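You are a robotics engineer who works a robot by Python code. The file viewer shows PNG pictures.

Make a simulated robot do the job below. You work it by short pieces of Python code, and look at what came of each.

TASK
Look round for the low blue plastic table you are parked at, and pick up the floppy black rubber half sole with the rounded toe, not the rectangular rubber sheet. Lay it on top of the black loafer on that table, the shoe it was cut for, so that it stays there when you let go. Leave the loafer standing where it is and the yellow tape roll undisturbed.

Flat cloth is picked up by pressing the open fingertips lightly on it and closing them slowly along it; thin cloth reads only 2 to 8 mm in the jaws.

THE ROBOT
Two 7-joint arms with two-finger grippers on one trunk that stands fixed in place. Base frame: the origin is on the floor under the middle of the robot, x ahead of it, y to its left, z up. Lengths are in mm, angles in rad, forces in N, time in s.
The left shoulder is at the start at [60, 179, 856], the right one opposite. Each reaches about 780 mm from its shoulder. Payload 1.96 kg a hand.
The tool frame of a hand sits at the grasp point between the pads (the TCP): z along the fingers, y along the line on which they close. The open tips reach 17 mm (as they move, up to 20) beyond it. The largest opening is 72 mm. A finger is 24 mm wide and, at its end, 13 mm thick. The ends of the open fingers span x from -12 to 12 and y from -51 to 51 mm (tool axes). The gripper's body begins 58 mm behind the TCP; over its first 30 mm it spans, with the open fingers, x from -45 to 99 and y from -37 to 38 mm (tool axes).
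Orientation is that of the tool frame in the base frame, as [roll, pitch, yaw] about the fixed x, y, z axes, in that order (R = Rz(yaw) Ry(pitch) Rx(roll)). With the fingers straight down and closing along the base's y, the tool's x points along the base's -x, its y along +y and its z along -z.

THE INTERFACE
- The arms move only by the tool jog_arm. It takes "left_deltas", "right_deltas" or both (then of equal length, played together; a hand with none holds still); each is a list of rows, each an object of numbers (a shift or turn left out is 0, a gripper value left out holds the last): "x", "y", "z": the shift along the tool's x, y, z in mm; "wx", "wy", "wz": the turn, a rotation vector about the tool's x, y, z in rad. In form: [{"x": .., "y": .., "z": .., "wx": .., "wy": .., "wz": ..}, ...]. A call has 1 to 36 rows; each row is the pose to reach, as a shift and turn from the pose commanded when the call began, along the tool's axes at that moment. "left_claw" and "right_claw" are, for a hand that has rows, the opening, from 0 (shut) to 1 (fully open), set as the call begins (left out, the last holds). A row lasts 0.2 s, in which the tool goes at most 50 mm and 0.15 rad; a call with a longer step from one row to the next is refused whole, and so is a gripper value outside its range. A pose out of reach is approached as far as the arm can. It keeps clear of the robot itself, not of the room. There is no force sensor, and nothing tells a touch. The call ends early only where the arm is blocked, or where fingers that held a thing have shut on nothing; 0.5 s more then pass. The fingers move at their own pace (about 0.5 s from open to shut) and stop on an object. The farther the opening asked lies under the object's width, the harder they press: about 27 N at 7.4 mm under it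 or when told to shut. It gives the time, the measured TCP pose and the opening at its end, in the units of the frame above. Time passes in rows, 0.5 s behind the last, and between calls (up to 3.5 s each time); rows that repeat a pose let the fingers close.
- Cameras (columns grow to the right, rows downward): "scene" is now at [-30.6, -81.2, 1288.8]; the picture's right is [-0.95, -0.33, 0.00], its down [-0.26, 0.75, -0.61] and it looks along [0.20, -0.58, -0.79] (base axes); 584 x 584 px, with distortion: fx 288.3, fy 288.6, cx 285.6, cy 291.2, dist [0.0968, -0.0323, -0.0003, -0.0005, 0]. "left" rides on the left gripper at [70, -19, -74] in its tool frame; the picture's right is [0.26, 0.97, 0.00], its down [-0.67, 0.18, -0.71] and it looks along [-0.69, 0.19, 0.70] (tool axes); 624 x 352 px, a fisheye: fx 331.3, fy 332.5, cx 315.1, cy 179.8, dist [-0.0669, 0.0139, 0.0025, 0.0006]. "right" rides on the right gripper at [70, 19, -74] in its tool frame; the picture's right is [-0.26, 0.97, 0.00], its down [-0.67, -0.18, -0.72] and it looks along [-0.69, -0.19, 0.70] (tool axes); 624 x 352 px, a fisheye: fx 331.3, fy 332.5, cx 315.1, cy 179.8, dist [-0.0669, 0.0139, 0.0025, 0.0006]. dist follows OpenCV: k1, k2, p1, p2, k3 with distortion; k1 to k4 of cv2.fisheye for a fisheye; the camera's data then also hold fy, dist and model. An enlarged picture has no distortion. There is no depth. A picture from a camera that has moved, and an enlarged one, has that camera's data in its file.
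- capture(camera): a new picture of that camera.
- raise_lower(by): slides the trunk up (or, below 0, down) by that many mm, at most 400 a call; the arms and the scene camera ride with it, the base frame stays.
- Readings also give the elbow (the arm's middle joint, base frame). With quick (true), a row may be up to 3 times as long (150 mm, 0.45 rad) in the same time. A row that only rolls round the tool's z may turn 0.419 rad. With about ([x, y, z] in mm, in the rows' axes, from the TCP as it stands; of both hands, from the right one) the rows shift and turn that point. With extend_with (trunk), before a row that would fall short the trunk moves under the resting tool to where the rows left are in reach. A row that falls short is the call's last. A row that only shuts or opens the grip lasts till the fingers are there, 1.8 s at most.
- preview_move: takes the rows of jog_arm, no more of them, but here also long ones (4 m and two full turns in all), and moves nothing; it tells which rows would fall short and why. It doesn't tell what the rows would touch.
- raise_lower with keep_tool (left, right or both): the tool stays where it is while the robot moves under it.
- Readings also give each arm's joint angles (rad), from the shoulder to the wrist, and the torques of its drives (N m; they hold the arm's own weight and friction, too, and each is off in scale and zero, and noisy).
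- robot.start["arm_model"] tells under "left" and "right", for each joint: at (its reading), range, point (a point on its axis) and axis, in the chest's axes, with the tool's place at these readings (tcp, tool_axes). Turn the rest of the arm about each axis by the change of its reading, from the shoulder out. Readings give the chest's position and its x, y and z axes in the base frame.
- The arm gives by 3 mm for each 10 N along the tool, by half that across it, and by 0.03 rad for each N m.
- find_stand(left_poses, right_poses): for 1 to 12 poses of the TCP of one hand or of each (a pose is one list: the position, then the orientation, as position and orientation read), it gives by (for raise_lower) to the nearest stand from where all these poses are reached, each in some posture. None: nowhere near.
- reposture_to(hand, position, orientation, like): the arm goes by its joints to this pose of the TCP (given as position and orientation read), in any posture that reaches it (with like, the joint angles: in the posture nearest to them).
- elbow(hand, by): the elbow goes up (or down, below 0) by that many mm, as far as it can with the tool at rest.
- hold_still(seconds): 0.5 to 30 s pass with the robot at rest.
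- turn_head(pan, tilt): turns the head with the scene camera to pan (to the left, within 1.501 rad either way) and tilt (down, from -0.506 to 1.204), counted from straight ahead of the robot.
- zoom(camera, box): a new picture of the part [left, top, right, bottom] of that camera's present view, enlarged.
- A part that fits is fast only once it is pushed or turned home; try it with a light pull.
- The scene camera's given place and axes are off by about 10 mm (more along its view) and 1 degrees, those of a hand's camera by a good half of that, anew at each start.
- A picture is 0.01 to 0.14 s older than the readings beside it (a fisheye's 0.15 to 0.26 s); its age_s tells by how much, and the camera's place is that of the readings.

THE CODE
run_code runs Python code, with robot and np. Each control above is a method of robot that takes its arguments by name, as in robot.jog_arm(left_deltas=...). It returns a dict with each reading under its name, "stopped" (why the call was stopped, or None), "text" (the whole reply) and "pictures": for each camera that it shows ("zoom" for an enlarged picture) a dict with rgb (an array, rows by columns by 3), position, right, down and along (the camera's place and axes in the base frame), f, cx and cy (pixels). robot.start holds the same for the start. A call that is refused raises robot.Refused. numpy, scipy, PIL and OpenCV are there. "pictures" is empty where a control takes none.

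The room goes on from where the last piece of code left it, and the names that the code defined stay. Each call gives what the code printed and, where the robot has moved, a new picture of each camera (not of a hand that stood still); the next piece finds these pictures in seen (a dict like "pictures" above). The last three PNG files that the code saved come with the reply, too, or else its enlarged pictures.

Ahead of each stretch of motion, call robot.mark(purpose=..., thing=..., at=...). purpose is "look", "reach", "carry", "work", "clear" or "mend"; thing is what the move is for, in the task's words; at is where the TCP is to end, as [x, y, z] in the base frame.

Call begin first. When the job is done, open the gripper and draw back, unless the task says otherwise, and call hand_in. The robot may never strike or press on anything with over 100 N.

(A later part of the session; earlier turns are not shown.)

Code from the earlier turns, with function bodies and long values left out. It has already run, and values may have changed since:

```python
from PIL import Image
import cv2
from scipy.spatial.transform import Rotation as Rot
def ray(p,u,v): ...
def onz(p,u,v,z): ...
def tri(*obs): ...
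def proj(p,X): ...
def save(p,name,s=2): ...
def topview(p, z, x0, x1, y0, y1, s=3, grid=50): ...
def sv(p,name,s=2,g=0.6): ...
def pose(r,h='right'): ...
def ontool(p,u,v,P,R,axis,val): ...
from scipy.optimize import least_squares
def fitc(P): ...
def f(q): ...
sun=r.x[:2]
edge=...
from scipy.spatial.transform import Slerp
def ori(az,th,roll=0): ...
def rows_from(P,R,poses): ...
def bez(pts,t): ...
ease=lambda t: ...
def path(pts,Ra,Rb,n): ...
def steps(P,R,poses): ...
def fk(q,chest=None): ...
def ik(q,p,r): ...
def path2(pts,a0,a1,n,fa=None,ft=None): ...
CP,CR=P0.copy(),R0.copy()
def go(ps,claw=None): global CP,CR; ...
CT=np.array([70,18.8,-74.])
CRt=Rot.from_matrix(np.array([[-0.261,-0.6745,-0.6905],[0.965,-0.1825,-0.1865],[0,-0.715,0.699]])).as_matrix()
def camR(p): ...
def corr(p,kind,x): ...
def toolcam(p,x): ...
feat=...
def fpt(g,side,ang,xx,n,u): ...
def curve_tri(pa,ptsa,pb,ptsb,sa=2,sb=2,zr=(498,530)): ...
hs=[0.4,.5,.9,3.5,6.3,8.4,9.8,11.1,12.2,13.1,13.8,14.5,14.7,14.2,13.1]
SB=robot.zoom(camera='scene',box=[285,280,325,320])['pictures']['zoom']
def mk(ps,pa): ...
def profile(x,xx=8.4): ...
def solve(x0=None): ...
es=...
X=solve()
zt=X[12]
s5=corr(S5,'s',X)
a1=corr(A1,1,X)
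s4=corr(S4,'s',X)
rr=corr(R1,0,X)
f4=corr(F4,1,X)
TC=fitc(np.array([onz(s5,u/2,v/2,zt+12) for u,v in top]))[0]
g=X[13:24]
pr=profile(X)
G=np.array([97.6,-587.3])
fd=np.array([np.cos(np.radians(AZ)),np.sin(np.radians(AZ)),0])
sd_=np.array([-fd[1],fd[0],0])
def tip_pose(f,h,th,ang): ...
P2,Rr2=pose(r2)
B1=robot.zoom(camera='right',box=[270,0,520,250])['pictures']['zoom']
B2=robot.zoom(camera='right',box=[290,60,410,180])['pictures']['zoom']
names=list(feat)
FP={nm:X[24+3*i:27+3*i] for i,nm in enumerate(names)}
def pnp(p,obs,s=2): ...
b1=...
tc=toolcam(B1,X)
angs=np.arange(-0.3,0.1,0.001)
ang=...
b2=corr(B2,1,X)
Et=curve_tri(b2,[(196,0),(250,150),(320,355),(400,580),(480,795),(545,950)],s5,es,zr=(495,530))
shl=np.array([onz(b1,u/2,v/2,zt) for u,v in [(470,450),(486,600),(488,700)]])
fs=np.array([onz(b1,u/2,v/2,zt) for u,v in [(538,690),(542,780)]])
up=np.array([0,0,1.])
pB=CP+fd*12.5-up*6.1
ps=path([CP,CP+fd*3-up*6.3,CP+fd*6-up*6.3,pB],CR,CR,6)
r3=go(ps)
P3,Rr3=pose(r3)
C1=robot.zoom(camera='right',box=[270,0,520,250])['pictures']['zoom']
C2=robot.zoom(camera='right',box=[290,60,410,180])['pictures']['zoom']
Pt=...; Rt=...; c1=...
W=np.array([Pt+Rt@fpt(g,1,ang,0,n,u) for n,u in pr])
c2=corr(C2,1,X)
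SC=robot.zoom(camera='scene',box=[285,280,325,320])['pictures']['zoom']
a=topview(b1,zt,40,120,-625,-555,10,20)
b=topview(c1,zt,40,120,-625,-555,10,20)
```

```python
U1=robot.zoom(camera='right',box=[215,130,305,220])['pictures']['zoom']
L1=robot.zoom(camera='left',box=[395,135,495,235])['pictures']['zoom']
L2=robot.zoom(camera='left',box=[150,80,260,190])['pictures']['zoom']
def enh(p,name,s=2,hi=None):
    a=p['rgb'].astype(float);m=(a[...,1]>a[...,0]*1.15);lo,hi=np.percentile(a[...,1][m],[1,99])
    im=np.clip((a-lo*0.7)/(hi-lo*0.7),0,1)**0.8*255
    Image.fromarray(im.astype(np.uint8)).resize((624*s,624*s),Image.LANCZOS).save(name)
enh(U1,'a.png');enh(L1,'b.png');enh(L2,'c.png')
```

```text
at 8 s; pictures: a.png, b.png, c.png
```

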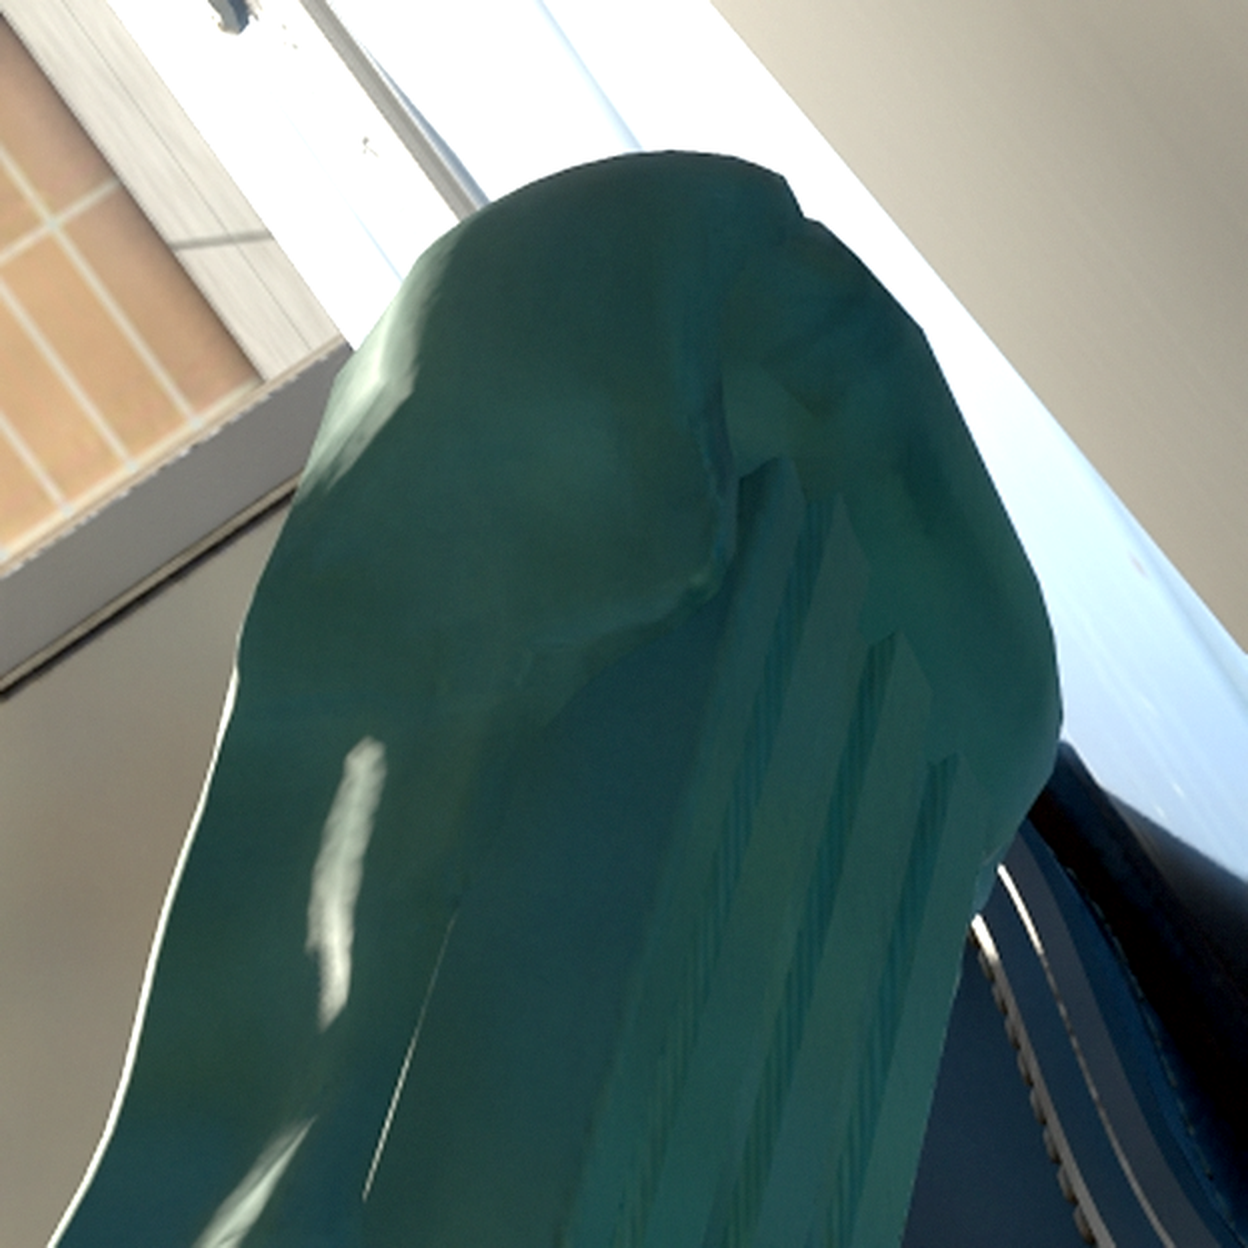

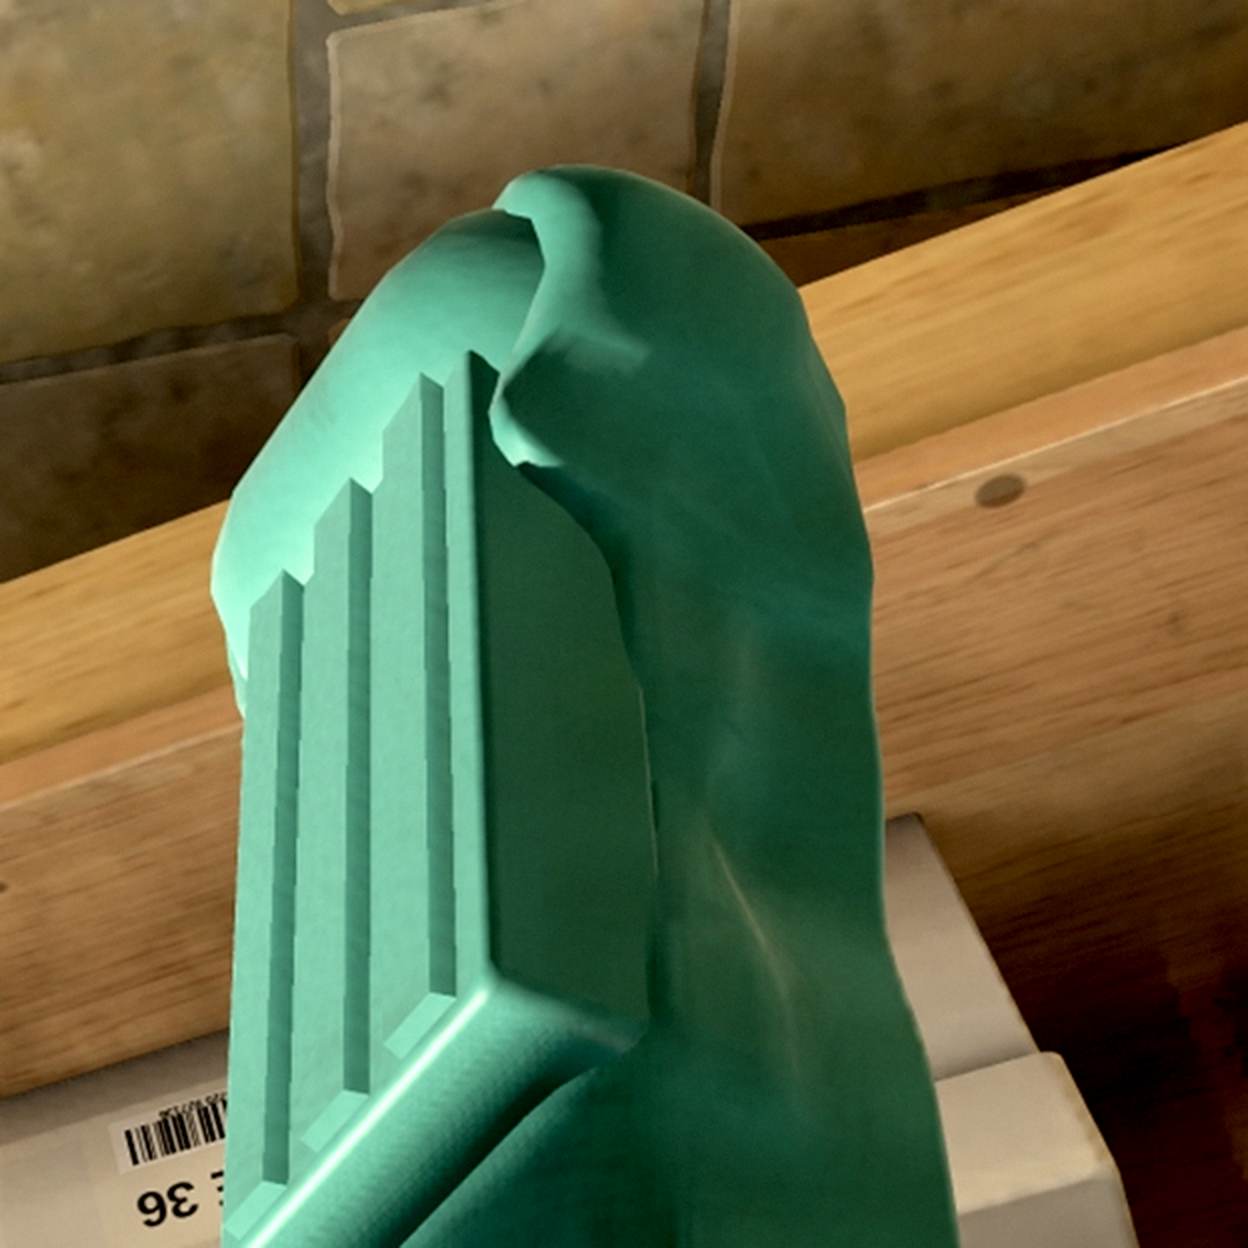

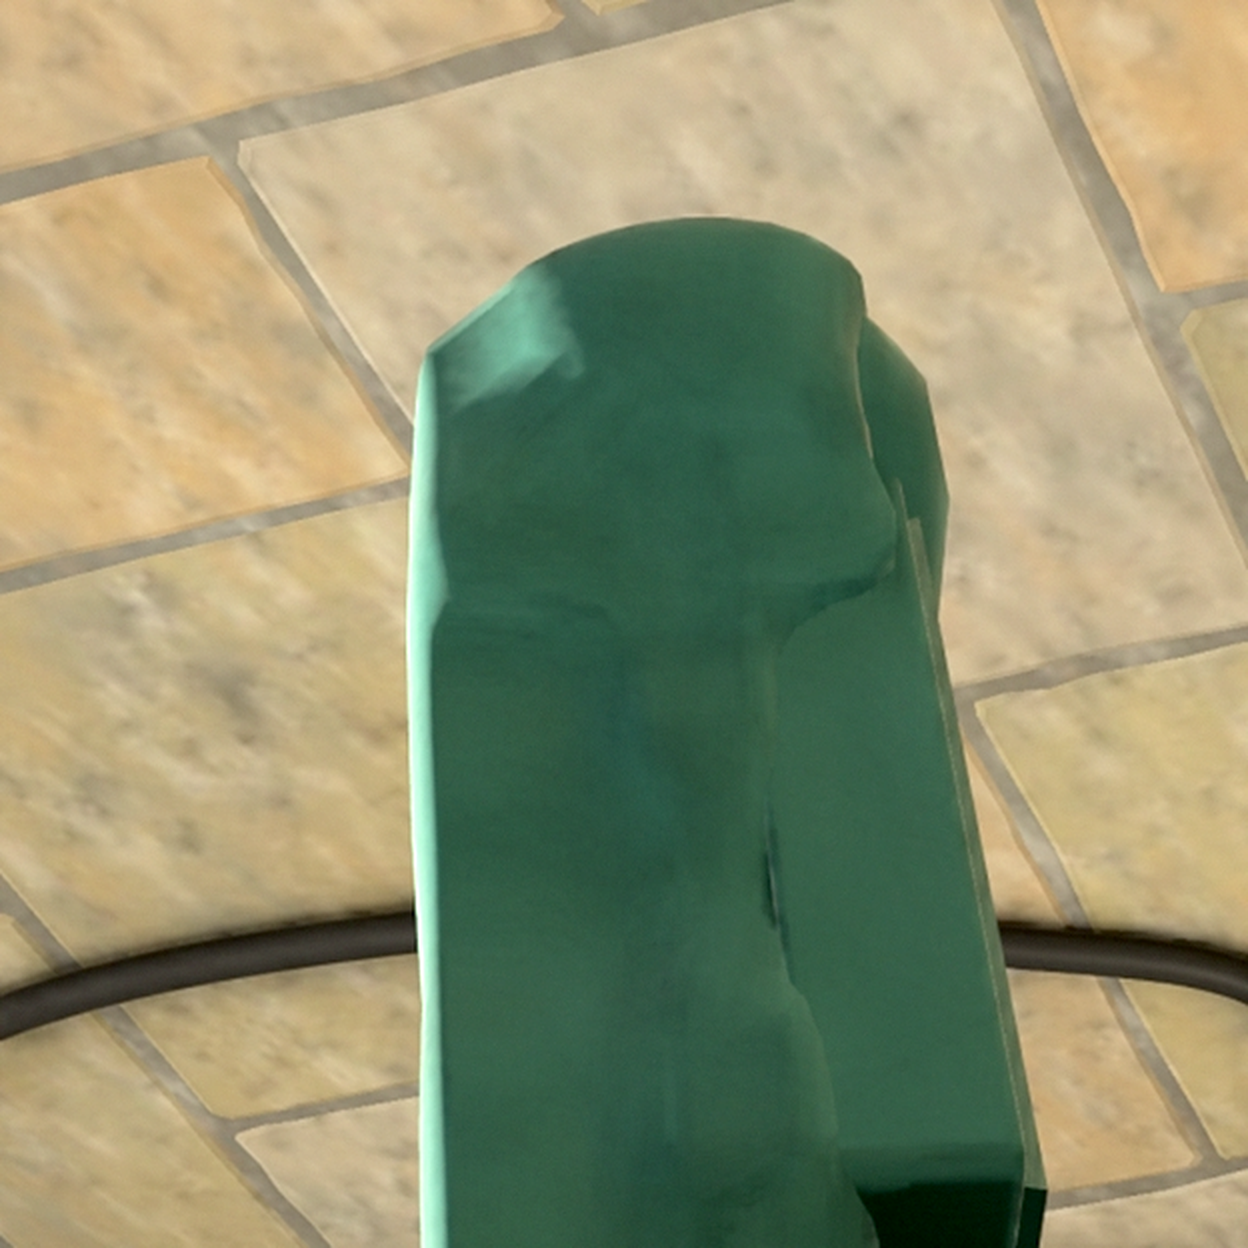

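```python
polyU=np.array([(50,1248),(110,1120),(160,950),(236,670),(240,630),(335,378),(420,255),(480,208),(560,170),(640,151),(680,150),(740,158),(784,177),(803,215),(822,222),(921,328),(1037,581),(1056,650),(1063,720),(1052,780),(1000,860),(972,920),(905,1248)])
polyC=np.array([(676,1248),(668,1215),(610,1140),(547,895),(550,830),(560,795),(585,757),(581,725),(590,700),(620,672),(660,652),(720,636),(790,631),(850,641),(885,652),(990,705),(1092,905),(1232,1248)])
xs,ns,us=np.meshgrid(np.arange(-12,12.1,.5),np.arange(-10,11,.2),np.arange(52,76,.2),indexing='ij')
ok=np.ones(xs.shape,bool)
for p,poly,side in((U1,polyU,-1),(C2,polyC,1)):
    m=np.zeros((1248,1248),np.uint8);cv2.fillPoly(m,[poly],1)
    for sx in(1,-1):
        Pq=np.stack([sx*xs,side*(g[0]+ns*np.cos(ang)+us*np.sin(ang)),g[1]+us*np.cos(ang)-ns*np.sin(ang)],-1).reshape(-1,3)
        uv=(proj(toolcam(p,X),Pq)*2).round().astype(int);ins=(uv[:,1]<1248)
        v=m[np.clip(uv[:,1],0,1247),np.clip(uv[:,0],0,1247)]>0
        ok&=(v|~ins).reshape(xs.shape)
for xi in (0,3,6,9):
    i=int((xi+12)/.5);sl=ok[i]
    print(xi,[(round(us[0,0,k],0),round(ns[0,:,0][sl[:,k]].min(),1)) for k in range(15,120,5) if sl[:,k].any()])
def fray(p,uv,side):
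    o,d=ray(toolcam(p,X),uv[0]/2,uv[1]/2);o=o*[1,side,1]-[0,g[0],g[1]];d=d*[1,side,1]
    M=np.array([[1,0,0],[0,np.cos(ang),-np.sin(ang)],[0,np.sin(ang),np.cos(ang)]]);return M@o,M@d
for a in [(784,177),(822,222),(921,328),(1037,581),(1063,720),(335,378),(783,458)]:
  for b in [(581,725),(590,700),(585,757),(560,795),(547,895),(610,1140),(990,705),(619,917)]:
    rs=[fray(U1,a,-1),fray(C2,b,1)];A=sum(np.eye(3)-np.outer(d,d) for o,d in rs);bb=sum((np.eye(3)-np.outer(d,d))@o for o,d in rs);Xq=np.linalg.solve(A,bb);e=np.linalg.norm(np.cross(Xq-rs[0][0],rs[0][1]))
    if e<0.3:print(a,b,Xq.round(1),e.round(2))
```

```text
0 [(np.float64(55.0), np.float64(-6.6)), (np.float64(56.0), np.float64(-7.0)), (np.float64(57.0), np.float64(-7.0)), (np.float64(58.0), np.float64(-7.0)), (np.float64(59.0), np.float64(-7.0)), (np.float64(60.0), np.float64(-7.0)), (np.float64(61.0), np.float64(-7.0)), (np.float64(62.0), np.float64(-7.0)), (np.float64(63.0), np.float64(-7.0)), (np.float64(64.0), np.float64(-7.0)), (np.float64(65.0), np.float64(-7.0)), (np.float64(66.0), np.float64(-6.4)), (np.float64(67.0), np.float64(-6.0)), (np.float64(68.0), np.float64(-5.4)), (np.float64(69.0), np.float64(-5.0)), (np.float64(70.0), np.float64(-4.6)), (np.float64(71.0), np.float64(-4.0)), (np.float64(72.0), np.float64(-3.6)), (np.float64(73.0), np.float64(-3.0)), (np.float64(74.0), np.float64(-2.2)), (np.float64(75.0), np.float64(-1.4))]
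3 [(np.float64(55.0), np.float64(-5.8)), (np.float64(56.0), np.float64(-6.0)), (np.float64(57.0), np.float64(-6.4)), (np.float64(58.0), np.float64(-6.6)), (np.float64(59.0), np.float64(-7.0)), (np.float64(60.0), np.float64(-7.0)), (np.float64(61.0), np.float64(-7.0)), (np.float64(62.0), np.float64(-7.0)), (np.float64(63.0), np.float64(-7.0)), (np.float64(64.0), np.float64(-7.0)), (np.float64(65.0), np.float64(-7.0)), (np.float64(66.0), np.float64(-6.4)), (np.float64(67.0), np.float64(-6.0)), (np.float64(68.0), np.float64(-5.4)), (np.float64(69.0), np.float64(-5.0)), (np.float64(70.0), np.float64(-4.2)), (np.float64(71.0), np.float64(-3.4)), (np.float64(72.0), np.float64(-2.8)), (np.float64(73.0), np.float64(-2.0)), (np.float64(74.0), np.float64(-1.2)), (np.float64(75.0), np.float64(-0.2))]
6 [(np.float64(55.0), np.float64(-5.8)), (np.float64(56.0), np.float64(-6.2)), (np.float64(57.0), np.float64(-5.8)), (np.float64(58.0), np.float64(-5.8)), (np.float64(59.0), np.float64(-6.0)), (np.float64(60.0), np.float64(-6.4)), (np.float64(61.0), np.float64(-6.6)), (np.float64(62.0), np.float64(-6.8)), (np.float64(63.0), np.float64(-7.0)), (np.float64(64.0), np.float64(-6.8)), (np.float64(65.0), np.float64(-6.6)), (np.float64(66.0), np.float64(-6.2)), (np.float64(67.0), np.float64(-5.6)), (np.float64(68.0), np.float64(-4.8)), (np.float64(69.0), np.float64(-4.0)), (np.float64(70.0), np.float64(-3.2)), (np.float64(71.0), np.float64(-2.2)), (np.float64(72.0), np.float64(-1.6)), (np.float64(73.0), np.float64(-1.0)), (np.float64(74.0), np.float64(0.6))]
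9 [(np.float64(55.0), np.float64(-4.4)), (np.float64(56.0), np.float64(-4.4)), (np.float64(57.0), np.float64(-4.4)), (np.float64(58.0), np.float64(-4.4)), (np.float64(59.0), np.float64(-4.6)), (np.float64(60.0), np.float64(-5.0)), (np.float64(61.0), np.float64(-5.4)), (np.float64(62.0), np.float64(-5.8)), (np.float64(63.0), np.float64(-6.0)), (np.float64(64.0), np.float64(-6.0)), (np.float64(65.0), np.float64(-5.4)), (np.float64(66.0), np.float64(-4.6)), (np.float64(67.0), np.float64(-4.4)), (np.float64(68.0), np.float64(-3.8)), (np.float64(69.0), np.float64(-3.0)), (np.float64(70.0), np.float64(-1.6))]
(784, 177) (581, 725) [10.5 -4.5 66.5] 0.27
(784, 177) (590, 700) [10.  -4.  67.7] 0.11
(822, 222) (585, 757) [ 8.4 -4.6 67.2] 0.15
(335, 378) (560, 795) [26.8 -6.1 41.7] 0.02
(335, 378) (990, 705) [ 8.3  9.  63.8] 0.06
(783, 458) (619, 917) [ 7.9 -5.  58.7] 0.04
at 8 s; pictures: none, as the robot has not moved
```

```python
far=[(68,560),(80,510),(105,470),(130,435),(180,398),(240,360),(320,320),(400,287),(480,263),(560,243),(640,227),(720,215),(757,212)]
Ef=curve_tri(a1,[(0,205),(60,320),(120,420),(180,520),(240,615),(310,715),(370,785)],s5,far,zr=(495,530));print(np.c_[Ef,Ef[:,2]-zt].round(1))
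NE=np.array([onz(s5,u/2,v/2,zt+max(0,h-1.1)) for (u,v),h in zip(edge,hs)])
FE=np.array([onz(s5,u/2,v/2,zt+3) for u,v in [(80,645),(70,605)]+far])
O=(NE[-1]+FE[-1])[:2]/2;e=(NE[-1]-FE[-1])[:2];print(O,np.linalg.norm(e),np.degrees(np.arctan2(e[1],e[0])))
bv=e/np.linalg.norm(e);av=np.array([bv[1],-bv[0]]);M=np.c_[av,bv]
print(((NE[:,:2]-O)@M).round(1).tolist());print(((FE[:,:2]-O)@M).round(1).tolist());print('tape',(TC[:2]-O)@M)
print('shoe base',[((onz(s4,u/2,v/2,zt+h)[:2]-O)@M).round(0) for u,v,h in [(790,800,2),(780,700,22),(765,600,20),(735,470,15)]])
print('tongue R',tri((s4,680/2,364/2),(a1,76/2,978/2),(rr,495/2,805/2)))
print('tongue L',tri((s4,445/2,418/2),(rr,738/2,940/2)))
print('heel',tri((s4,655/2,725/2),(f4,243/2,912/2)))
rimR=curve_tri(s4,[(688,385),(710,440),(730,510),(740,590),(735,650),(700,702)],rr,[(490,790),(465,710),(448,620),(440,520),(438,420),(448,355),(475,325)],zr=(550,610));print(rimR.round(0))
rimL=curve_tri(s4,[(450,435),(470,490),(495,560),(520,625),(555,682),(600,712)],rr,[(738,920),(738,800),(740,700),(720,590),(690,500),(640,410),(580,345),(530,320)],zr=(550,610));print(rimL.round(0))
ton=curve_tri(s4,[(480,408),(520,393),(560,378),(600,369),(640,366)],rr,[(500,805),(550,835),(600,862),(650,885),(700,915),(735,940)],zr=(550,610));print(ton.round(0))
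print('toe',tri((s4,487/2,165/2),(rr,715/2,1095/2)), tri((s4,535/2,318/2),(rr,615/2,942/2)))
```

```text
[[ 106.7 -709.8  513.    12. ]
 [ 124.8 -700.3  510.8    9.8]
 [ 142.2 -690.2  507.6    6.6]
 [ 159.1 -676.6  505.4    4.4]
 [ 173.9 -660.4  504.     3. ]
 [ 187.  -639.4  503.     2. ]
 [ 190.3 -619.6  503.6    2.6]]
[  58.513 -672.771] 124.76972025847759 120.83811006186644
[[144.0, 13.2], [136.2, 20.1], [128.1, 25.3], [120.2, 31.4], [112.4, 37.6], [104.4, 42.4], [96.2, 46.3], [87.9, 49.5], [79.5, 52.4], [69.3, 55.1], [59.1, 57.5], [45.2, 60.0], [31.1, 61.6], [16.6, 62.1], [-0.0, 62.4]]
[[146.8, 9.0], [146.8, -0.1], [145.2, -10.1], [140.9, -20.8], [134.6, -28.9], [128.4, -35.9], [117.5, -42.4], [104.7, -48.8], [87.8, -54.9], [71.2, -59.4], [55.0, -61.8], [38.9, -63.2], [22.9, -63.7], [7.1, -63.2], [-0.0, -62.4]]
tape [21.256 19.465]
shoe base [array([163.,  30.]), array([161.,  11.]), array([158., -25.]), array([158., -76.])]
tongue R (array([ 244.159, -651.475,  566.117]), [1.137950083212709, 0.09609051982597605, 1.0632625130530864])
tongue L (array([ 296.759, -612.542,  565.773]), [0.1326158826217198, 0.1326158826219277])
heel (array([ 199.535, -523.257,  584.551]), [0.5569366990663671, 0.5569366990664901])
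[[ 237. -640.  571.]
 [ 223. -621.  574.]
 [ 209. -599.  577.]
 [ 196. -572.  581.]
 [ 190. -553.  582.]
 [ 191. -533.  586.]]
[[ 292. -605.  569.]
 [ 279. -589.  570.]
 [ 262. -567.  573.]
 [ 247. -548.  575.]
 [ 228. -529.  583.]
 [ 216. -527.  579.]]
[[ 282. -607.  581.]
 [ 271. -610.  588.]
 [ 262. -616.  591.]
 [ 254. -624.  588.]
 [ 252. -642.  571.]]
toe (array([ 366.684, -779.999,  477.029]), [0.8215915408072214, 0.82159154080729]) (array([ 284.793, -648.495,  573.308]), [0.6981590940664785, 0.698159094066198])
at 8 s; pictures: none, as the robot has not moved
```

```python
AZ2=np.degrees(np.arctan2(av[1],av[0]))-90
GP=np.r_[O+101*av-4*bv,518.0];Rv=ori(AZ2,90);print(AZ2,GP)
Rm=Slerp([0,1],Rot.from_matrix([CR,Rv]))(0.9).as_matrix()
pm=np.array([GP[0]-5,GP[1]+5,568])
ps=path([CP,CP-fd*8+up*34,[115,-600,574],pm],CR,Rm,11);print(steps(CP,CR,ps))
for p,R in ps:
    W=np.array([p+R@fpt(g,1,ang,0,n,u) for n,u in pr]);print(p.round(0),((W-np.r_[G,zt])@fd).max().round(1),(W[:,2].min()-zt).round(1))
later=[(GP,Rv),(GP+[10,5,130],Rv),([250,-605,660],ori(-120,90)),([260,-615,625],ori(-146,90))]
pv=robot.preview_move(right_deltas=rows_from(CP,CR,ps+later));print(pv['text'])
q=r3['right_joint angles']
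for p,R in ps+later:
    q=ik(q,p,R);print(np.round(p),q.round(2),fk(q)[2][3].round(0))
```

```text
-59.161889938133555 [ 147.284 -624.432  518.   ]
(np.float64(9.525698555700128), 0.10184059080551479)
[  97. -585.  533.] 1.3 3.0
[  97. -584.  540.] -0.6 9.8
[  99. -584.  548.] -1.6 17.6
[ 101. -586.  555.] -1.0 25.5
[ 106. -590.  561.] 1.5 32.5
[ 112. -595.  565.] 5.7 38.3
[ 119. -601.  568.] 11.3 42.2
[ 126. -607.  569.] 17.5 44.6
[ 133. -612.  569.] 23.3 45.7
[ 138. -617.  569.] 28.1 46.0
[ 142. -619.  568.] 31.1 45.9
every row is in reach
[  97. -585.  533.] [ 1.2   1.07 -0.33  2.17 -0.29 -1.   -1.24] [ 141. -418.  957.]
[  97. -584.  540.] [ 1.19  1.02 -0.34  2.18 -0.34 -0.91 -1.22] [ 141. -412.  971.]
[  99. -584.  548.] [ 1.18  0.95 -0.35  2.19 -0.43 -0.78 -1.19] [ 139. -405.  986.]
[ 101. -586.  555.] [ 1.19  0.89 -0.34  2.17 -0.54 -0.63 -1.13] [ 134. -397. 1001.]
[ 106. -590.  561.] [ 1.23  0.83 -0.29  2.13 -0.7  -0.45 -1.03] [ 124. -392. 1014.]
[ 112. -595.  565.] [ 1.35  0.79 -0.15  2.06 -0.94 -0.25 -0.88] [ 101. -391. 1022.]
[ 119. -601.  568.] [ 1.78  0.82  0.33  1.98 -1.29  0.11 -0.76] [  26. -396. 1016.]
[ 126. -607.  569.] [ 1.95  0.92  0.58  1.89 -1.16  0.37 -1.01] [ -10. -402.  996.]
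[ 133. -612.  569.] [ 1.97  0.99  0.65  1.8  -1.07  0.52 -1.14] [ -15. -409.  982.]
[ 138. -617.  569.] [ 1.96  1.04  0.69  1.72 -1.02  0.63 -1.22] [ -13. -415.  971.]
[ 142. -619.  568.] [ 1.95  1.07  0.7   1.67 -0.99  0.69 -1.26] [ -11. -419.  964.]
[ 147. -624.  518.] [ 1.86  1.25  0.67  1.48 -0.99  0.78 -1.33] [   4. -439.  916.]
[ 157. -619.  648.] [ 1.97  0.95  0.85  1.63 -0.84  0.97 -1.36] [  -7. -403.  995.]
[ 250 -605  660] [ 1.64  0.88  0.68  1.55 -0.64  0.95 -0.23] [  67. -405. 1008.]
[ 260 -615  625] [ 1.52  0.96  0.55  1.46 -0.58  0.89  0.19] [  89. -416.  987.]
at 8 s; pictures: scene
```

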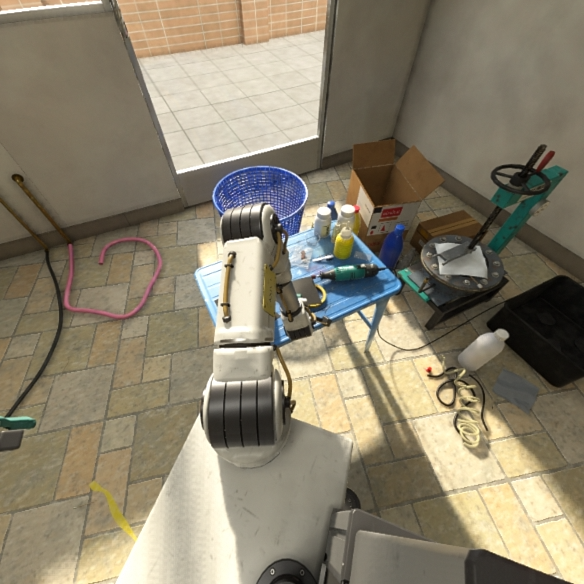

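```python
pm=np.array([GP[0]-1,GP[1]+3,570])
ps=path2([CP,CP-fd*26+up*36,[150,-600,582],pm],(-74,38,0),(-64,85,0),12,fa=lambda s:s**4,ft=lambda s:s**1.25);print(steps(CP,CR,ps))
q=r3['right_joint angles']
for p,R in ps+later:
    W=np.array([p+R@fpt(g,1,ang,0,n,u) for n,u in pr])
    q=ik(q,p,R);print(np.round(p),((W-np.r_[G,zt])@fd).max().round(1),(W[:,2].min()-zt).round(1),q.round(2),fk(q)[2][3].round(0))
print(robot.preview_move(right_deltas=rows_from(CP,CR,ps+later))['text'])
```

```text
(np.float64(11.936856801173915), 0.09958118364323758)
[  97. -583.  533.] -0.1 2.8 [ 1.2   1.08 -0.32  2.18 -0.26 -1.04 -1.25] [ 141. -420.  954.]
[  97. -580.  540.] -3.7 9.2 [ 1.19  1.04 -0.33  2.2  -0.29 -0.98 -1.24] [ 142. -415.  965.]
[  99. -578.  547.] -6.2 16.9 [ 1.18  0.98 -0.34  2.22 -0.32 -0.9  -1.22] [ 142. -407.  979.]
[ 104. -578.  555.] -6.1 24.8 [ 1.17  0.91 -0.34  2.23 -0.37 -0.77 -1.18] [ 141. -398.  995.]
[ 112. -581.  562.] -3.3 32.4 [ 1.17  0.85 -0.32  2.21 -0.44 -0.61 -1.13] [ 138. -390. 1010.]
[ 120. -586.  567.] 2.0 38.9 [ 1.2   0.8  -0.27  2.16 -0.55 -0.43 -1.05] [ 130. -384. 1021.]
[ 129. -593.  571.] 8.9 43.9 [ 1.31  0.76 -0.13  2.08 -0.72 -0.22 -0.95] [ 110. -385. 1027.]
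[ 137. -601.  573.] 16.2 47.1 [ 1.56  0.78  0.15  1.99 -0.9   0.03 -0.9 ] [  68. -392. 1025.]
[ 142. -608.  574.] 23.0 48.7 [ 1.75  0.85  0.4   1.89 -0.9   0.27 -1.03] [  32. -401. 1011.]
[ 145. -614.  573.] 28.3 49.1 [ 1.82  0.92  0.5   1.79 -0.85  0.44 -1.15] [  19. -409.  996.]
[ 146. -619.  571.] 31.9 48.6 [ 1.84  0.97  0.55  1.71 -0.82  0.56 -1.25] [  15. -415.  985.]
[ 146. -621.  570.] 33.9 47.9 [ 1.84  1.    0.57  1.66 -0.8   0.63 -1.3 ] [  14. -419.  977.]
[ 147. -624.  518.] 36.0 -2.6 [ 1.78  1.19  0.54  1.48 -0.83  0.71 -1.41] [  23. -439.  928.]
[ 157. -619.  648.] 33.9 127.4 [ 1.88  0.88  0.71  1.63 -0.69  0.9  -1.45] [  13. -399. 1009.]
[ 250 -605  660] 49.4 139.4 [ 1.53  0.82  0.52  1.55 -0.48  0.9  -0.32] [  86. -396. 1018.]
[ 260 -615  625] 67.1 104.4 [ 1.42  0.92  0.39  1.46 -0.42  0.85  0.09] [ 109. -408.  995.]
every row is in reach
at 8 s; pictures: scene
```

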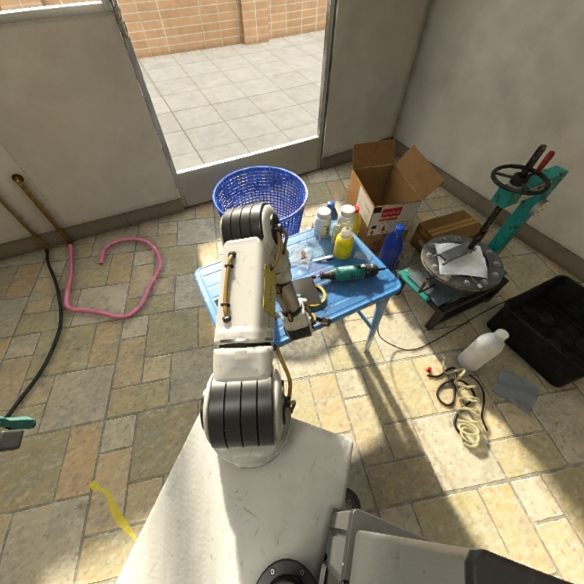

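```python
robot.mark(purpose='mend',thing='black rubber half sole',at=[float(v) for v in pm])
r4=go(ps);P4,Rr4=pose(r4)
D1=robot.zoom(camera='right',box=[130,0,480,350])['pictures']['zoom']
d1=corr(D1,1,X)
im=cv2.resize((255*(D1['rgb']/255.)**0.6).astype(np.uint8),None,fx=2,fy=2,interpolation=cv2.INTER_CUBIC)
for sb_ in(-38,38):
    for sa_ in(-8,8):
        u,v=proj(d1,np.r_[GP[:2]+sb_*bv+sa_*av,505])[0]*2;cv2.circle(im,(int(u),int(v)),5,(255,0,0),-1)
for p in np.vstack([NE,FE]):
    u,v=proj(d1,p)[0]*2;cv2.circle(im,(int(u),int(v)),3,(0,255,0),-1)
Image.fromarray(im).save('a.png')
SD=robot.zoom(camera='scene',box=[230,240,340,350])['pictures']['zoom'];sv(SD,'b.png',1.5,0.8)
```

```text
stopped None | pos [ 145.2 -621.2  570.2] err [-1.1  0.2  0.2] [ 0.003 -0.004  0.003] grip 23.1
 q [1.852, 1.002, 0.581, 1.665, -0.805, 0.634, -1.307] tau [0.41, -17.1, 4.09, -3.65, -0.01, -0.17, 0.02] chest [-0.2, -1.7, 855.0]
at 10 s; pictures: scene, right, a.png, b.png
```

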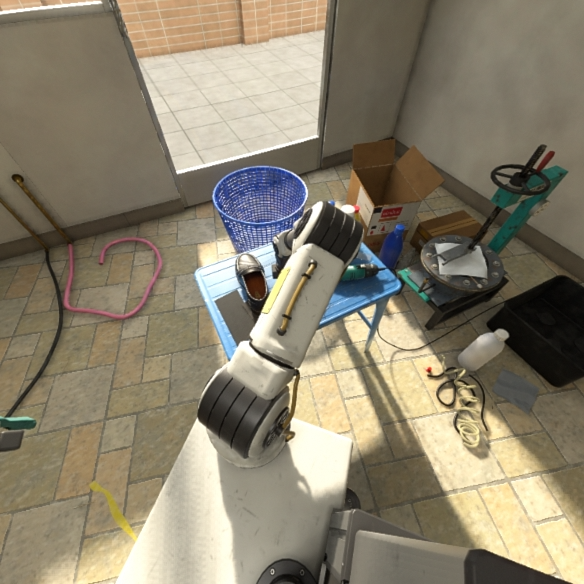

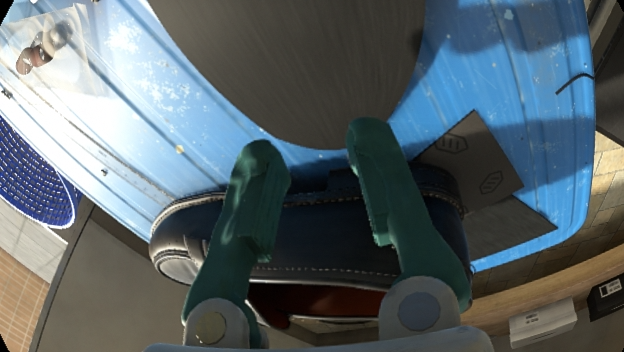

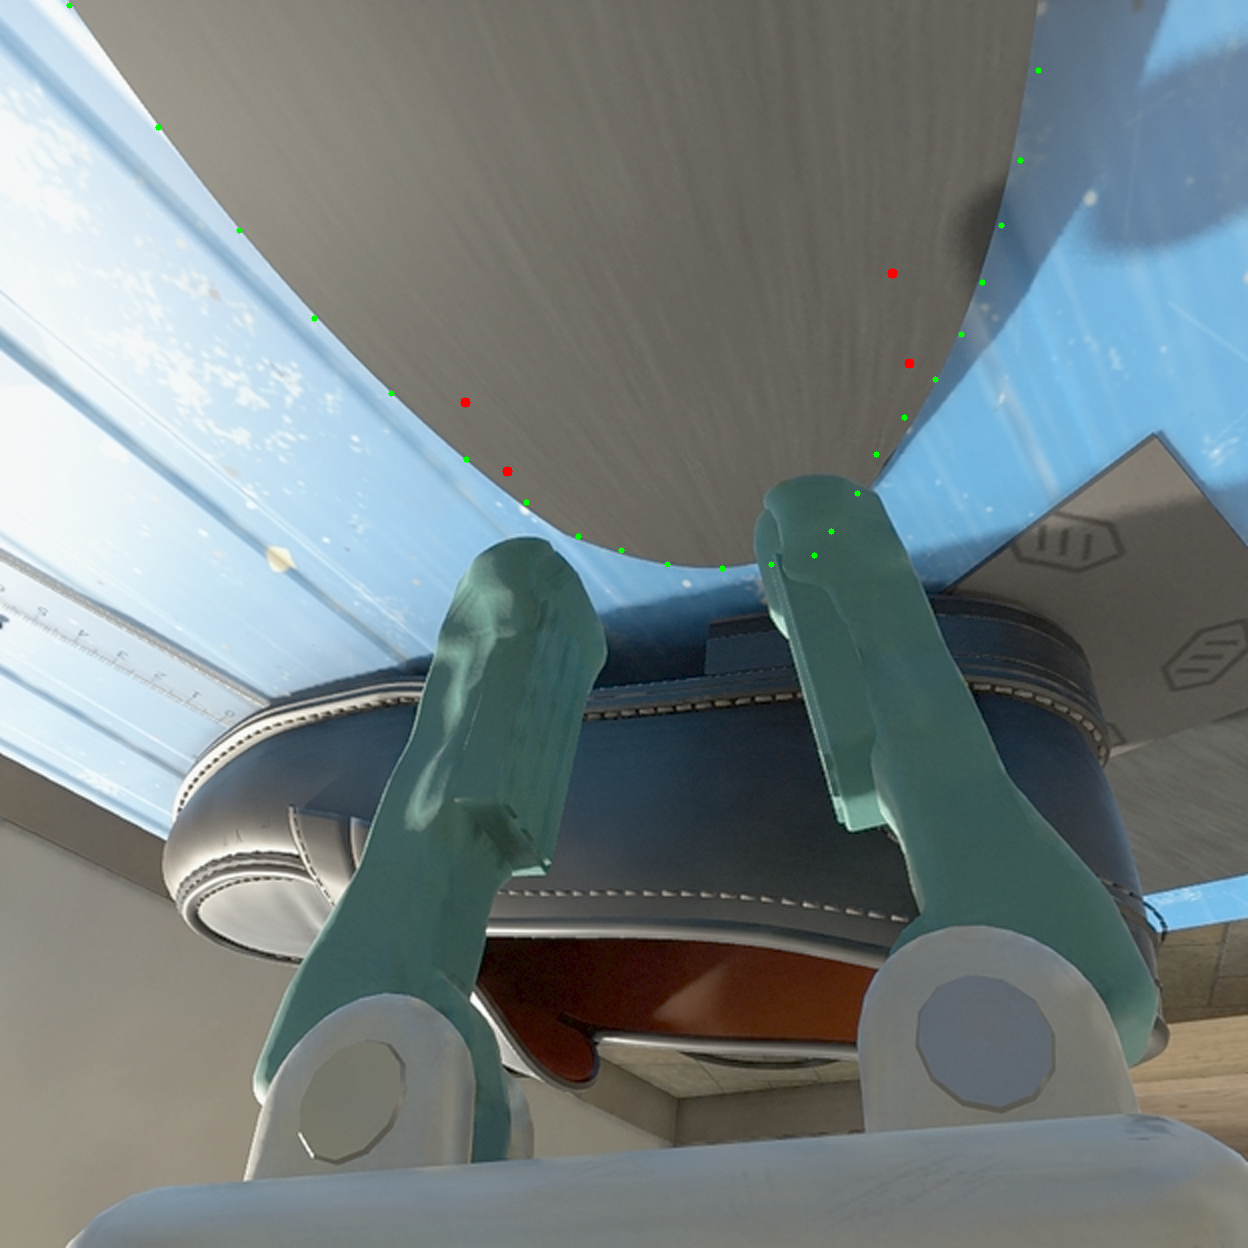

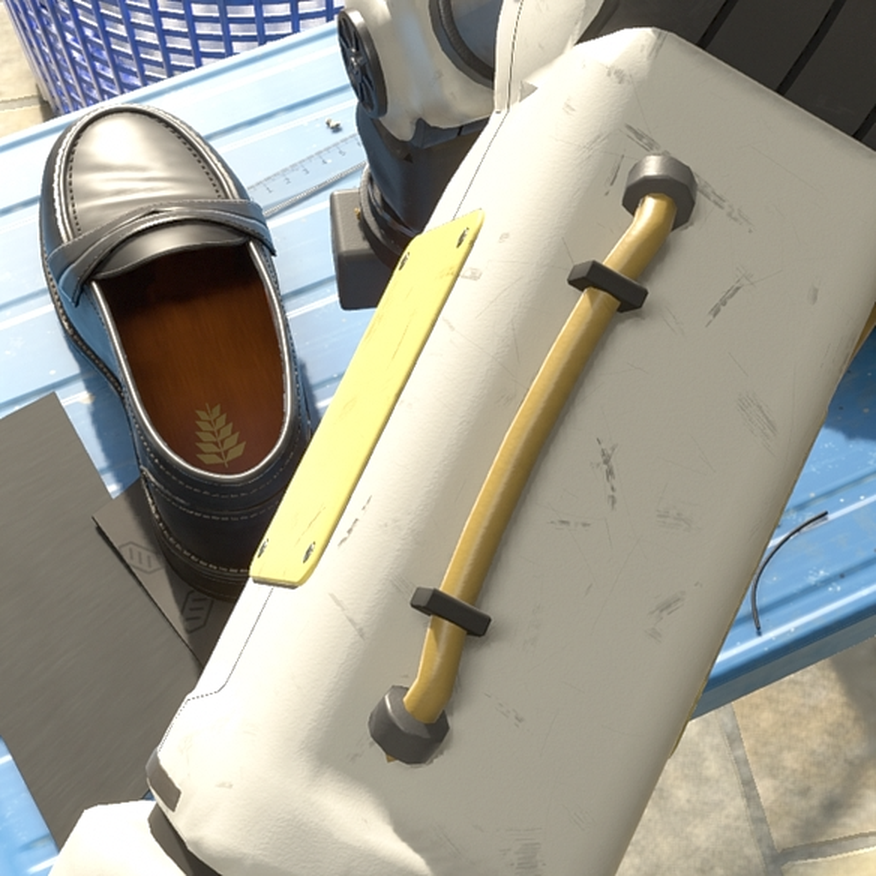

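```python
GP=np.r_[O+100*av-4*bv,518.2]
robot.mark(purpose='reach',thing='black rubber half sole',at=[float(v) for v in GP])
ss=[0.06,0.2,0.38,0.56,0.71,0.82,0.9,0.95,0.985,1.0]
sl=Slerp([0,1],Rot.from_matrix([CR,Rv]))
ps=[(np.r_[CP[:2]+(GP-CP)[:2]*min(1,s/0.7),CP[2]+(GP[2]-CP[2])*s],sl(min(1,s/0.7)).as_matrix()) for s in ss]
r5=go(ps,0.835)
E1=robot.zoom(camera='right',box=[130,0,480,350])['pictures']['zoom'];sv(E1,'a.png',2,0.6)
```

```text
stopped None | pos [ 148.8 -625.   519.9] err [ 2.4 -0.1  1.7] [-0.001 -0.004  0.001] grip 59.9
 q [1.78, 1.182, 0.545, 1.487, -0.819, 0.709, -1.412] tau [0.6, -16.02, 3.43, -3.91, -0.07, -0.25, -0.11] chest [-0.2, -1.4, 855.1]
at 13 s; pictures: scene, right, a.png
```

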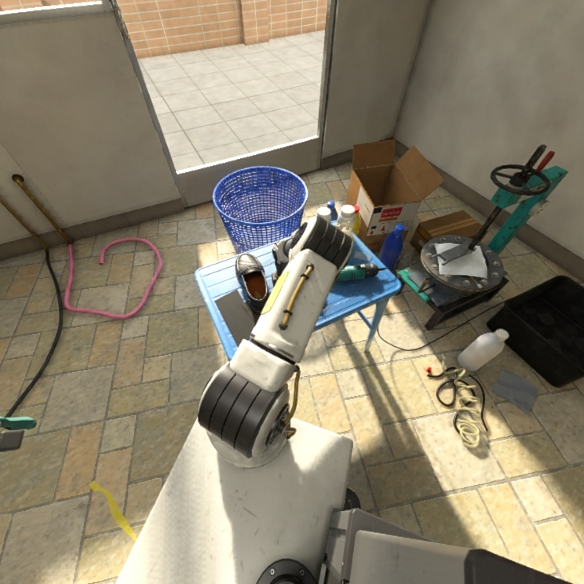

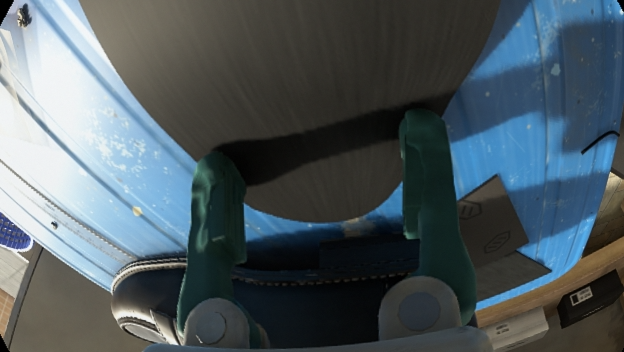

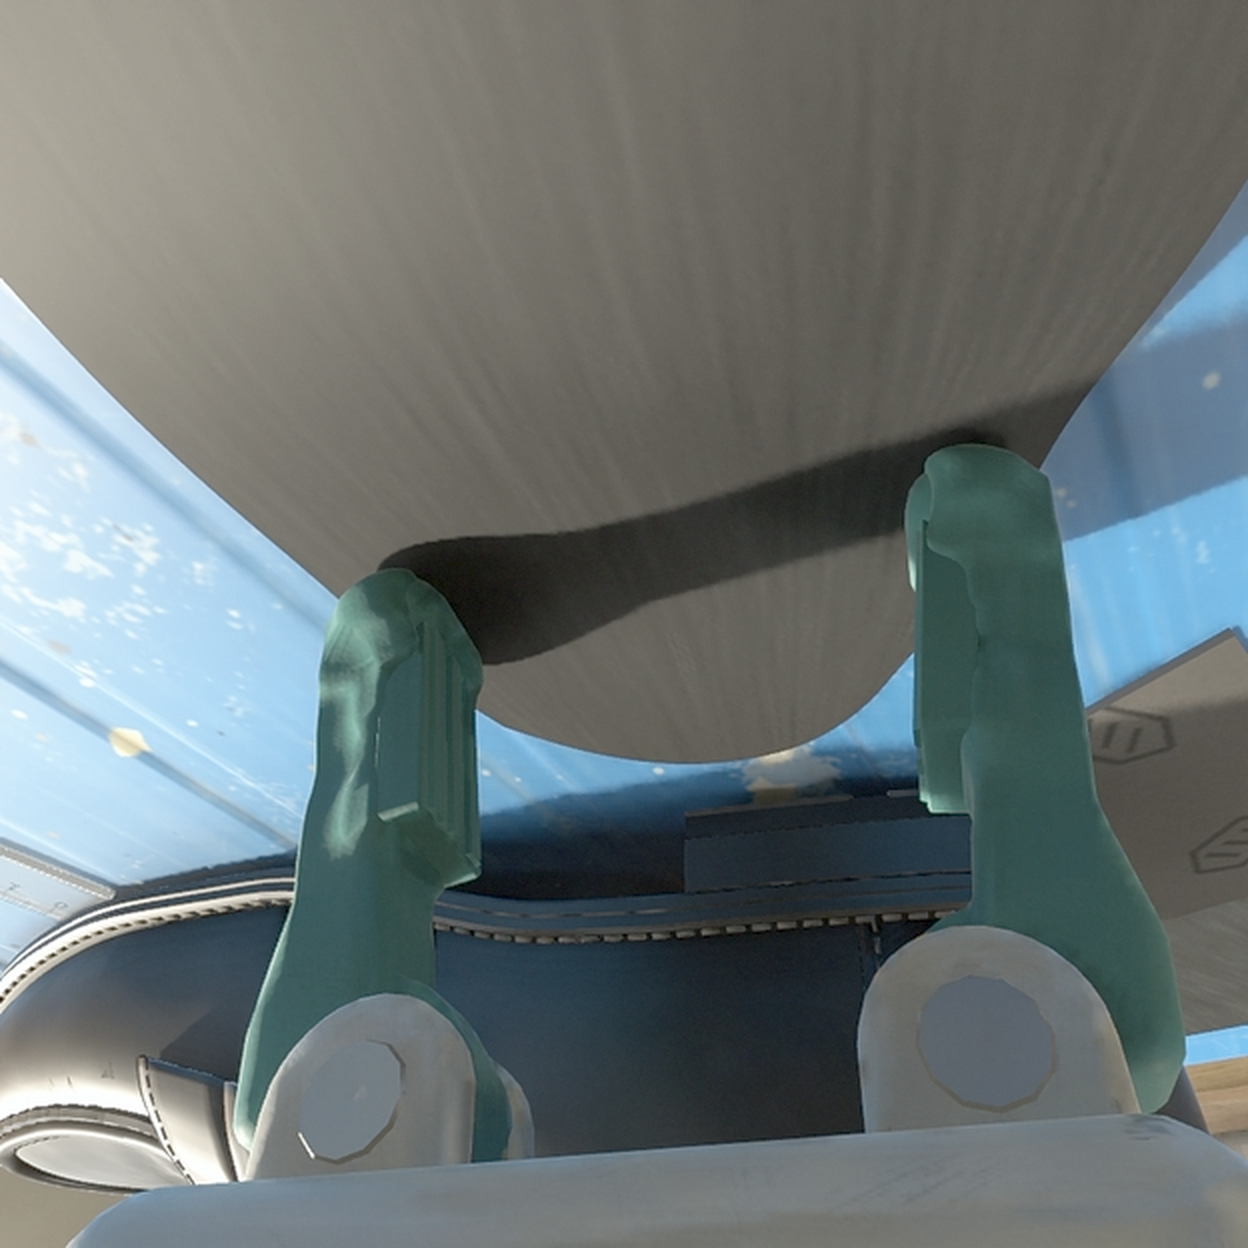

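```python
e1,Pt,Rt=pnp(E1,{'ysp':(128,742),'m3':(1211,380),'sheetA':(1230,630),'m5':(1061,492)});print(Pt)
robot.mark(purpose='reach',thing='black rubber half sole',at=[float(v) for v in CP-up*0.7])
p=CP-up*0.7
go([(p,CR)],0.70)
r6=go([(p,CR)],0.55)
E2=robot.zoom(camera='right',box=[130,0,480,350])['pictures']['zoom'];sv(E2,'a.png',2,0.6)
```

```text
pnp [-0.615  2.156 -1.008 -0.002 -0.001  0.003] 1.6475224687443415
[ 147.969 -623.314  520.225]
stopped None | pos [ 148.5 -623.8  521. ] err [2.1 1.1 3.5] [-0.001 -0.004 -0.001] grip 51.4
 q [1.78, 1.178, 0.543, 1.487, -0.819, 0.709, -1.412] tau [0.8, -14.44, 2.29, -2.33, -0.06, 0.25, 0.0] chest [0.1, -0.7, 856.8]
stopped None | pos [ 146.5 -624.9  521.8] err [0.1 0.  4.3] [-0.003  0.    -0.002] grip 40.2
 q [1.78, 1.176, 0.541, 1.491, -0.82, 0.707, -1.41] tau [0.72, -13.39, 2.36, -2.42, -0.04, 0.02, -0.02] chest [-0.0, -0.4, 856.8]
at 15 s; pictures: scene, right, a.png
```

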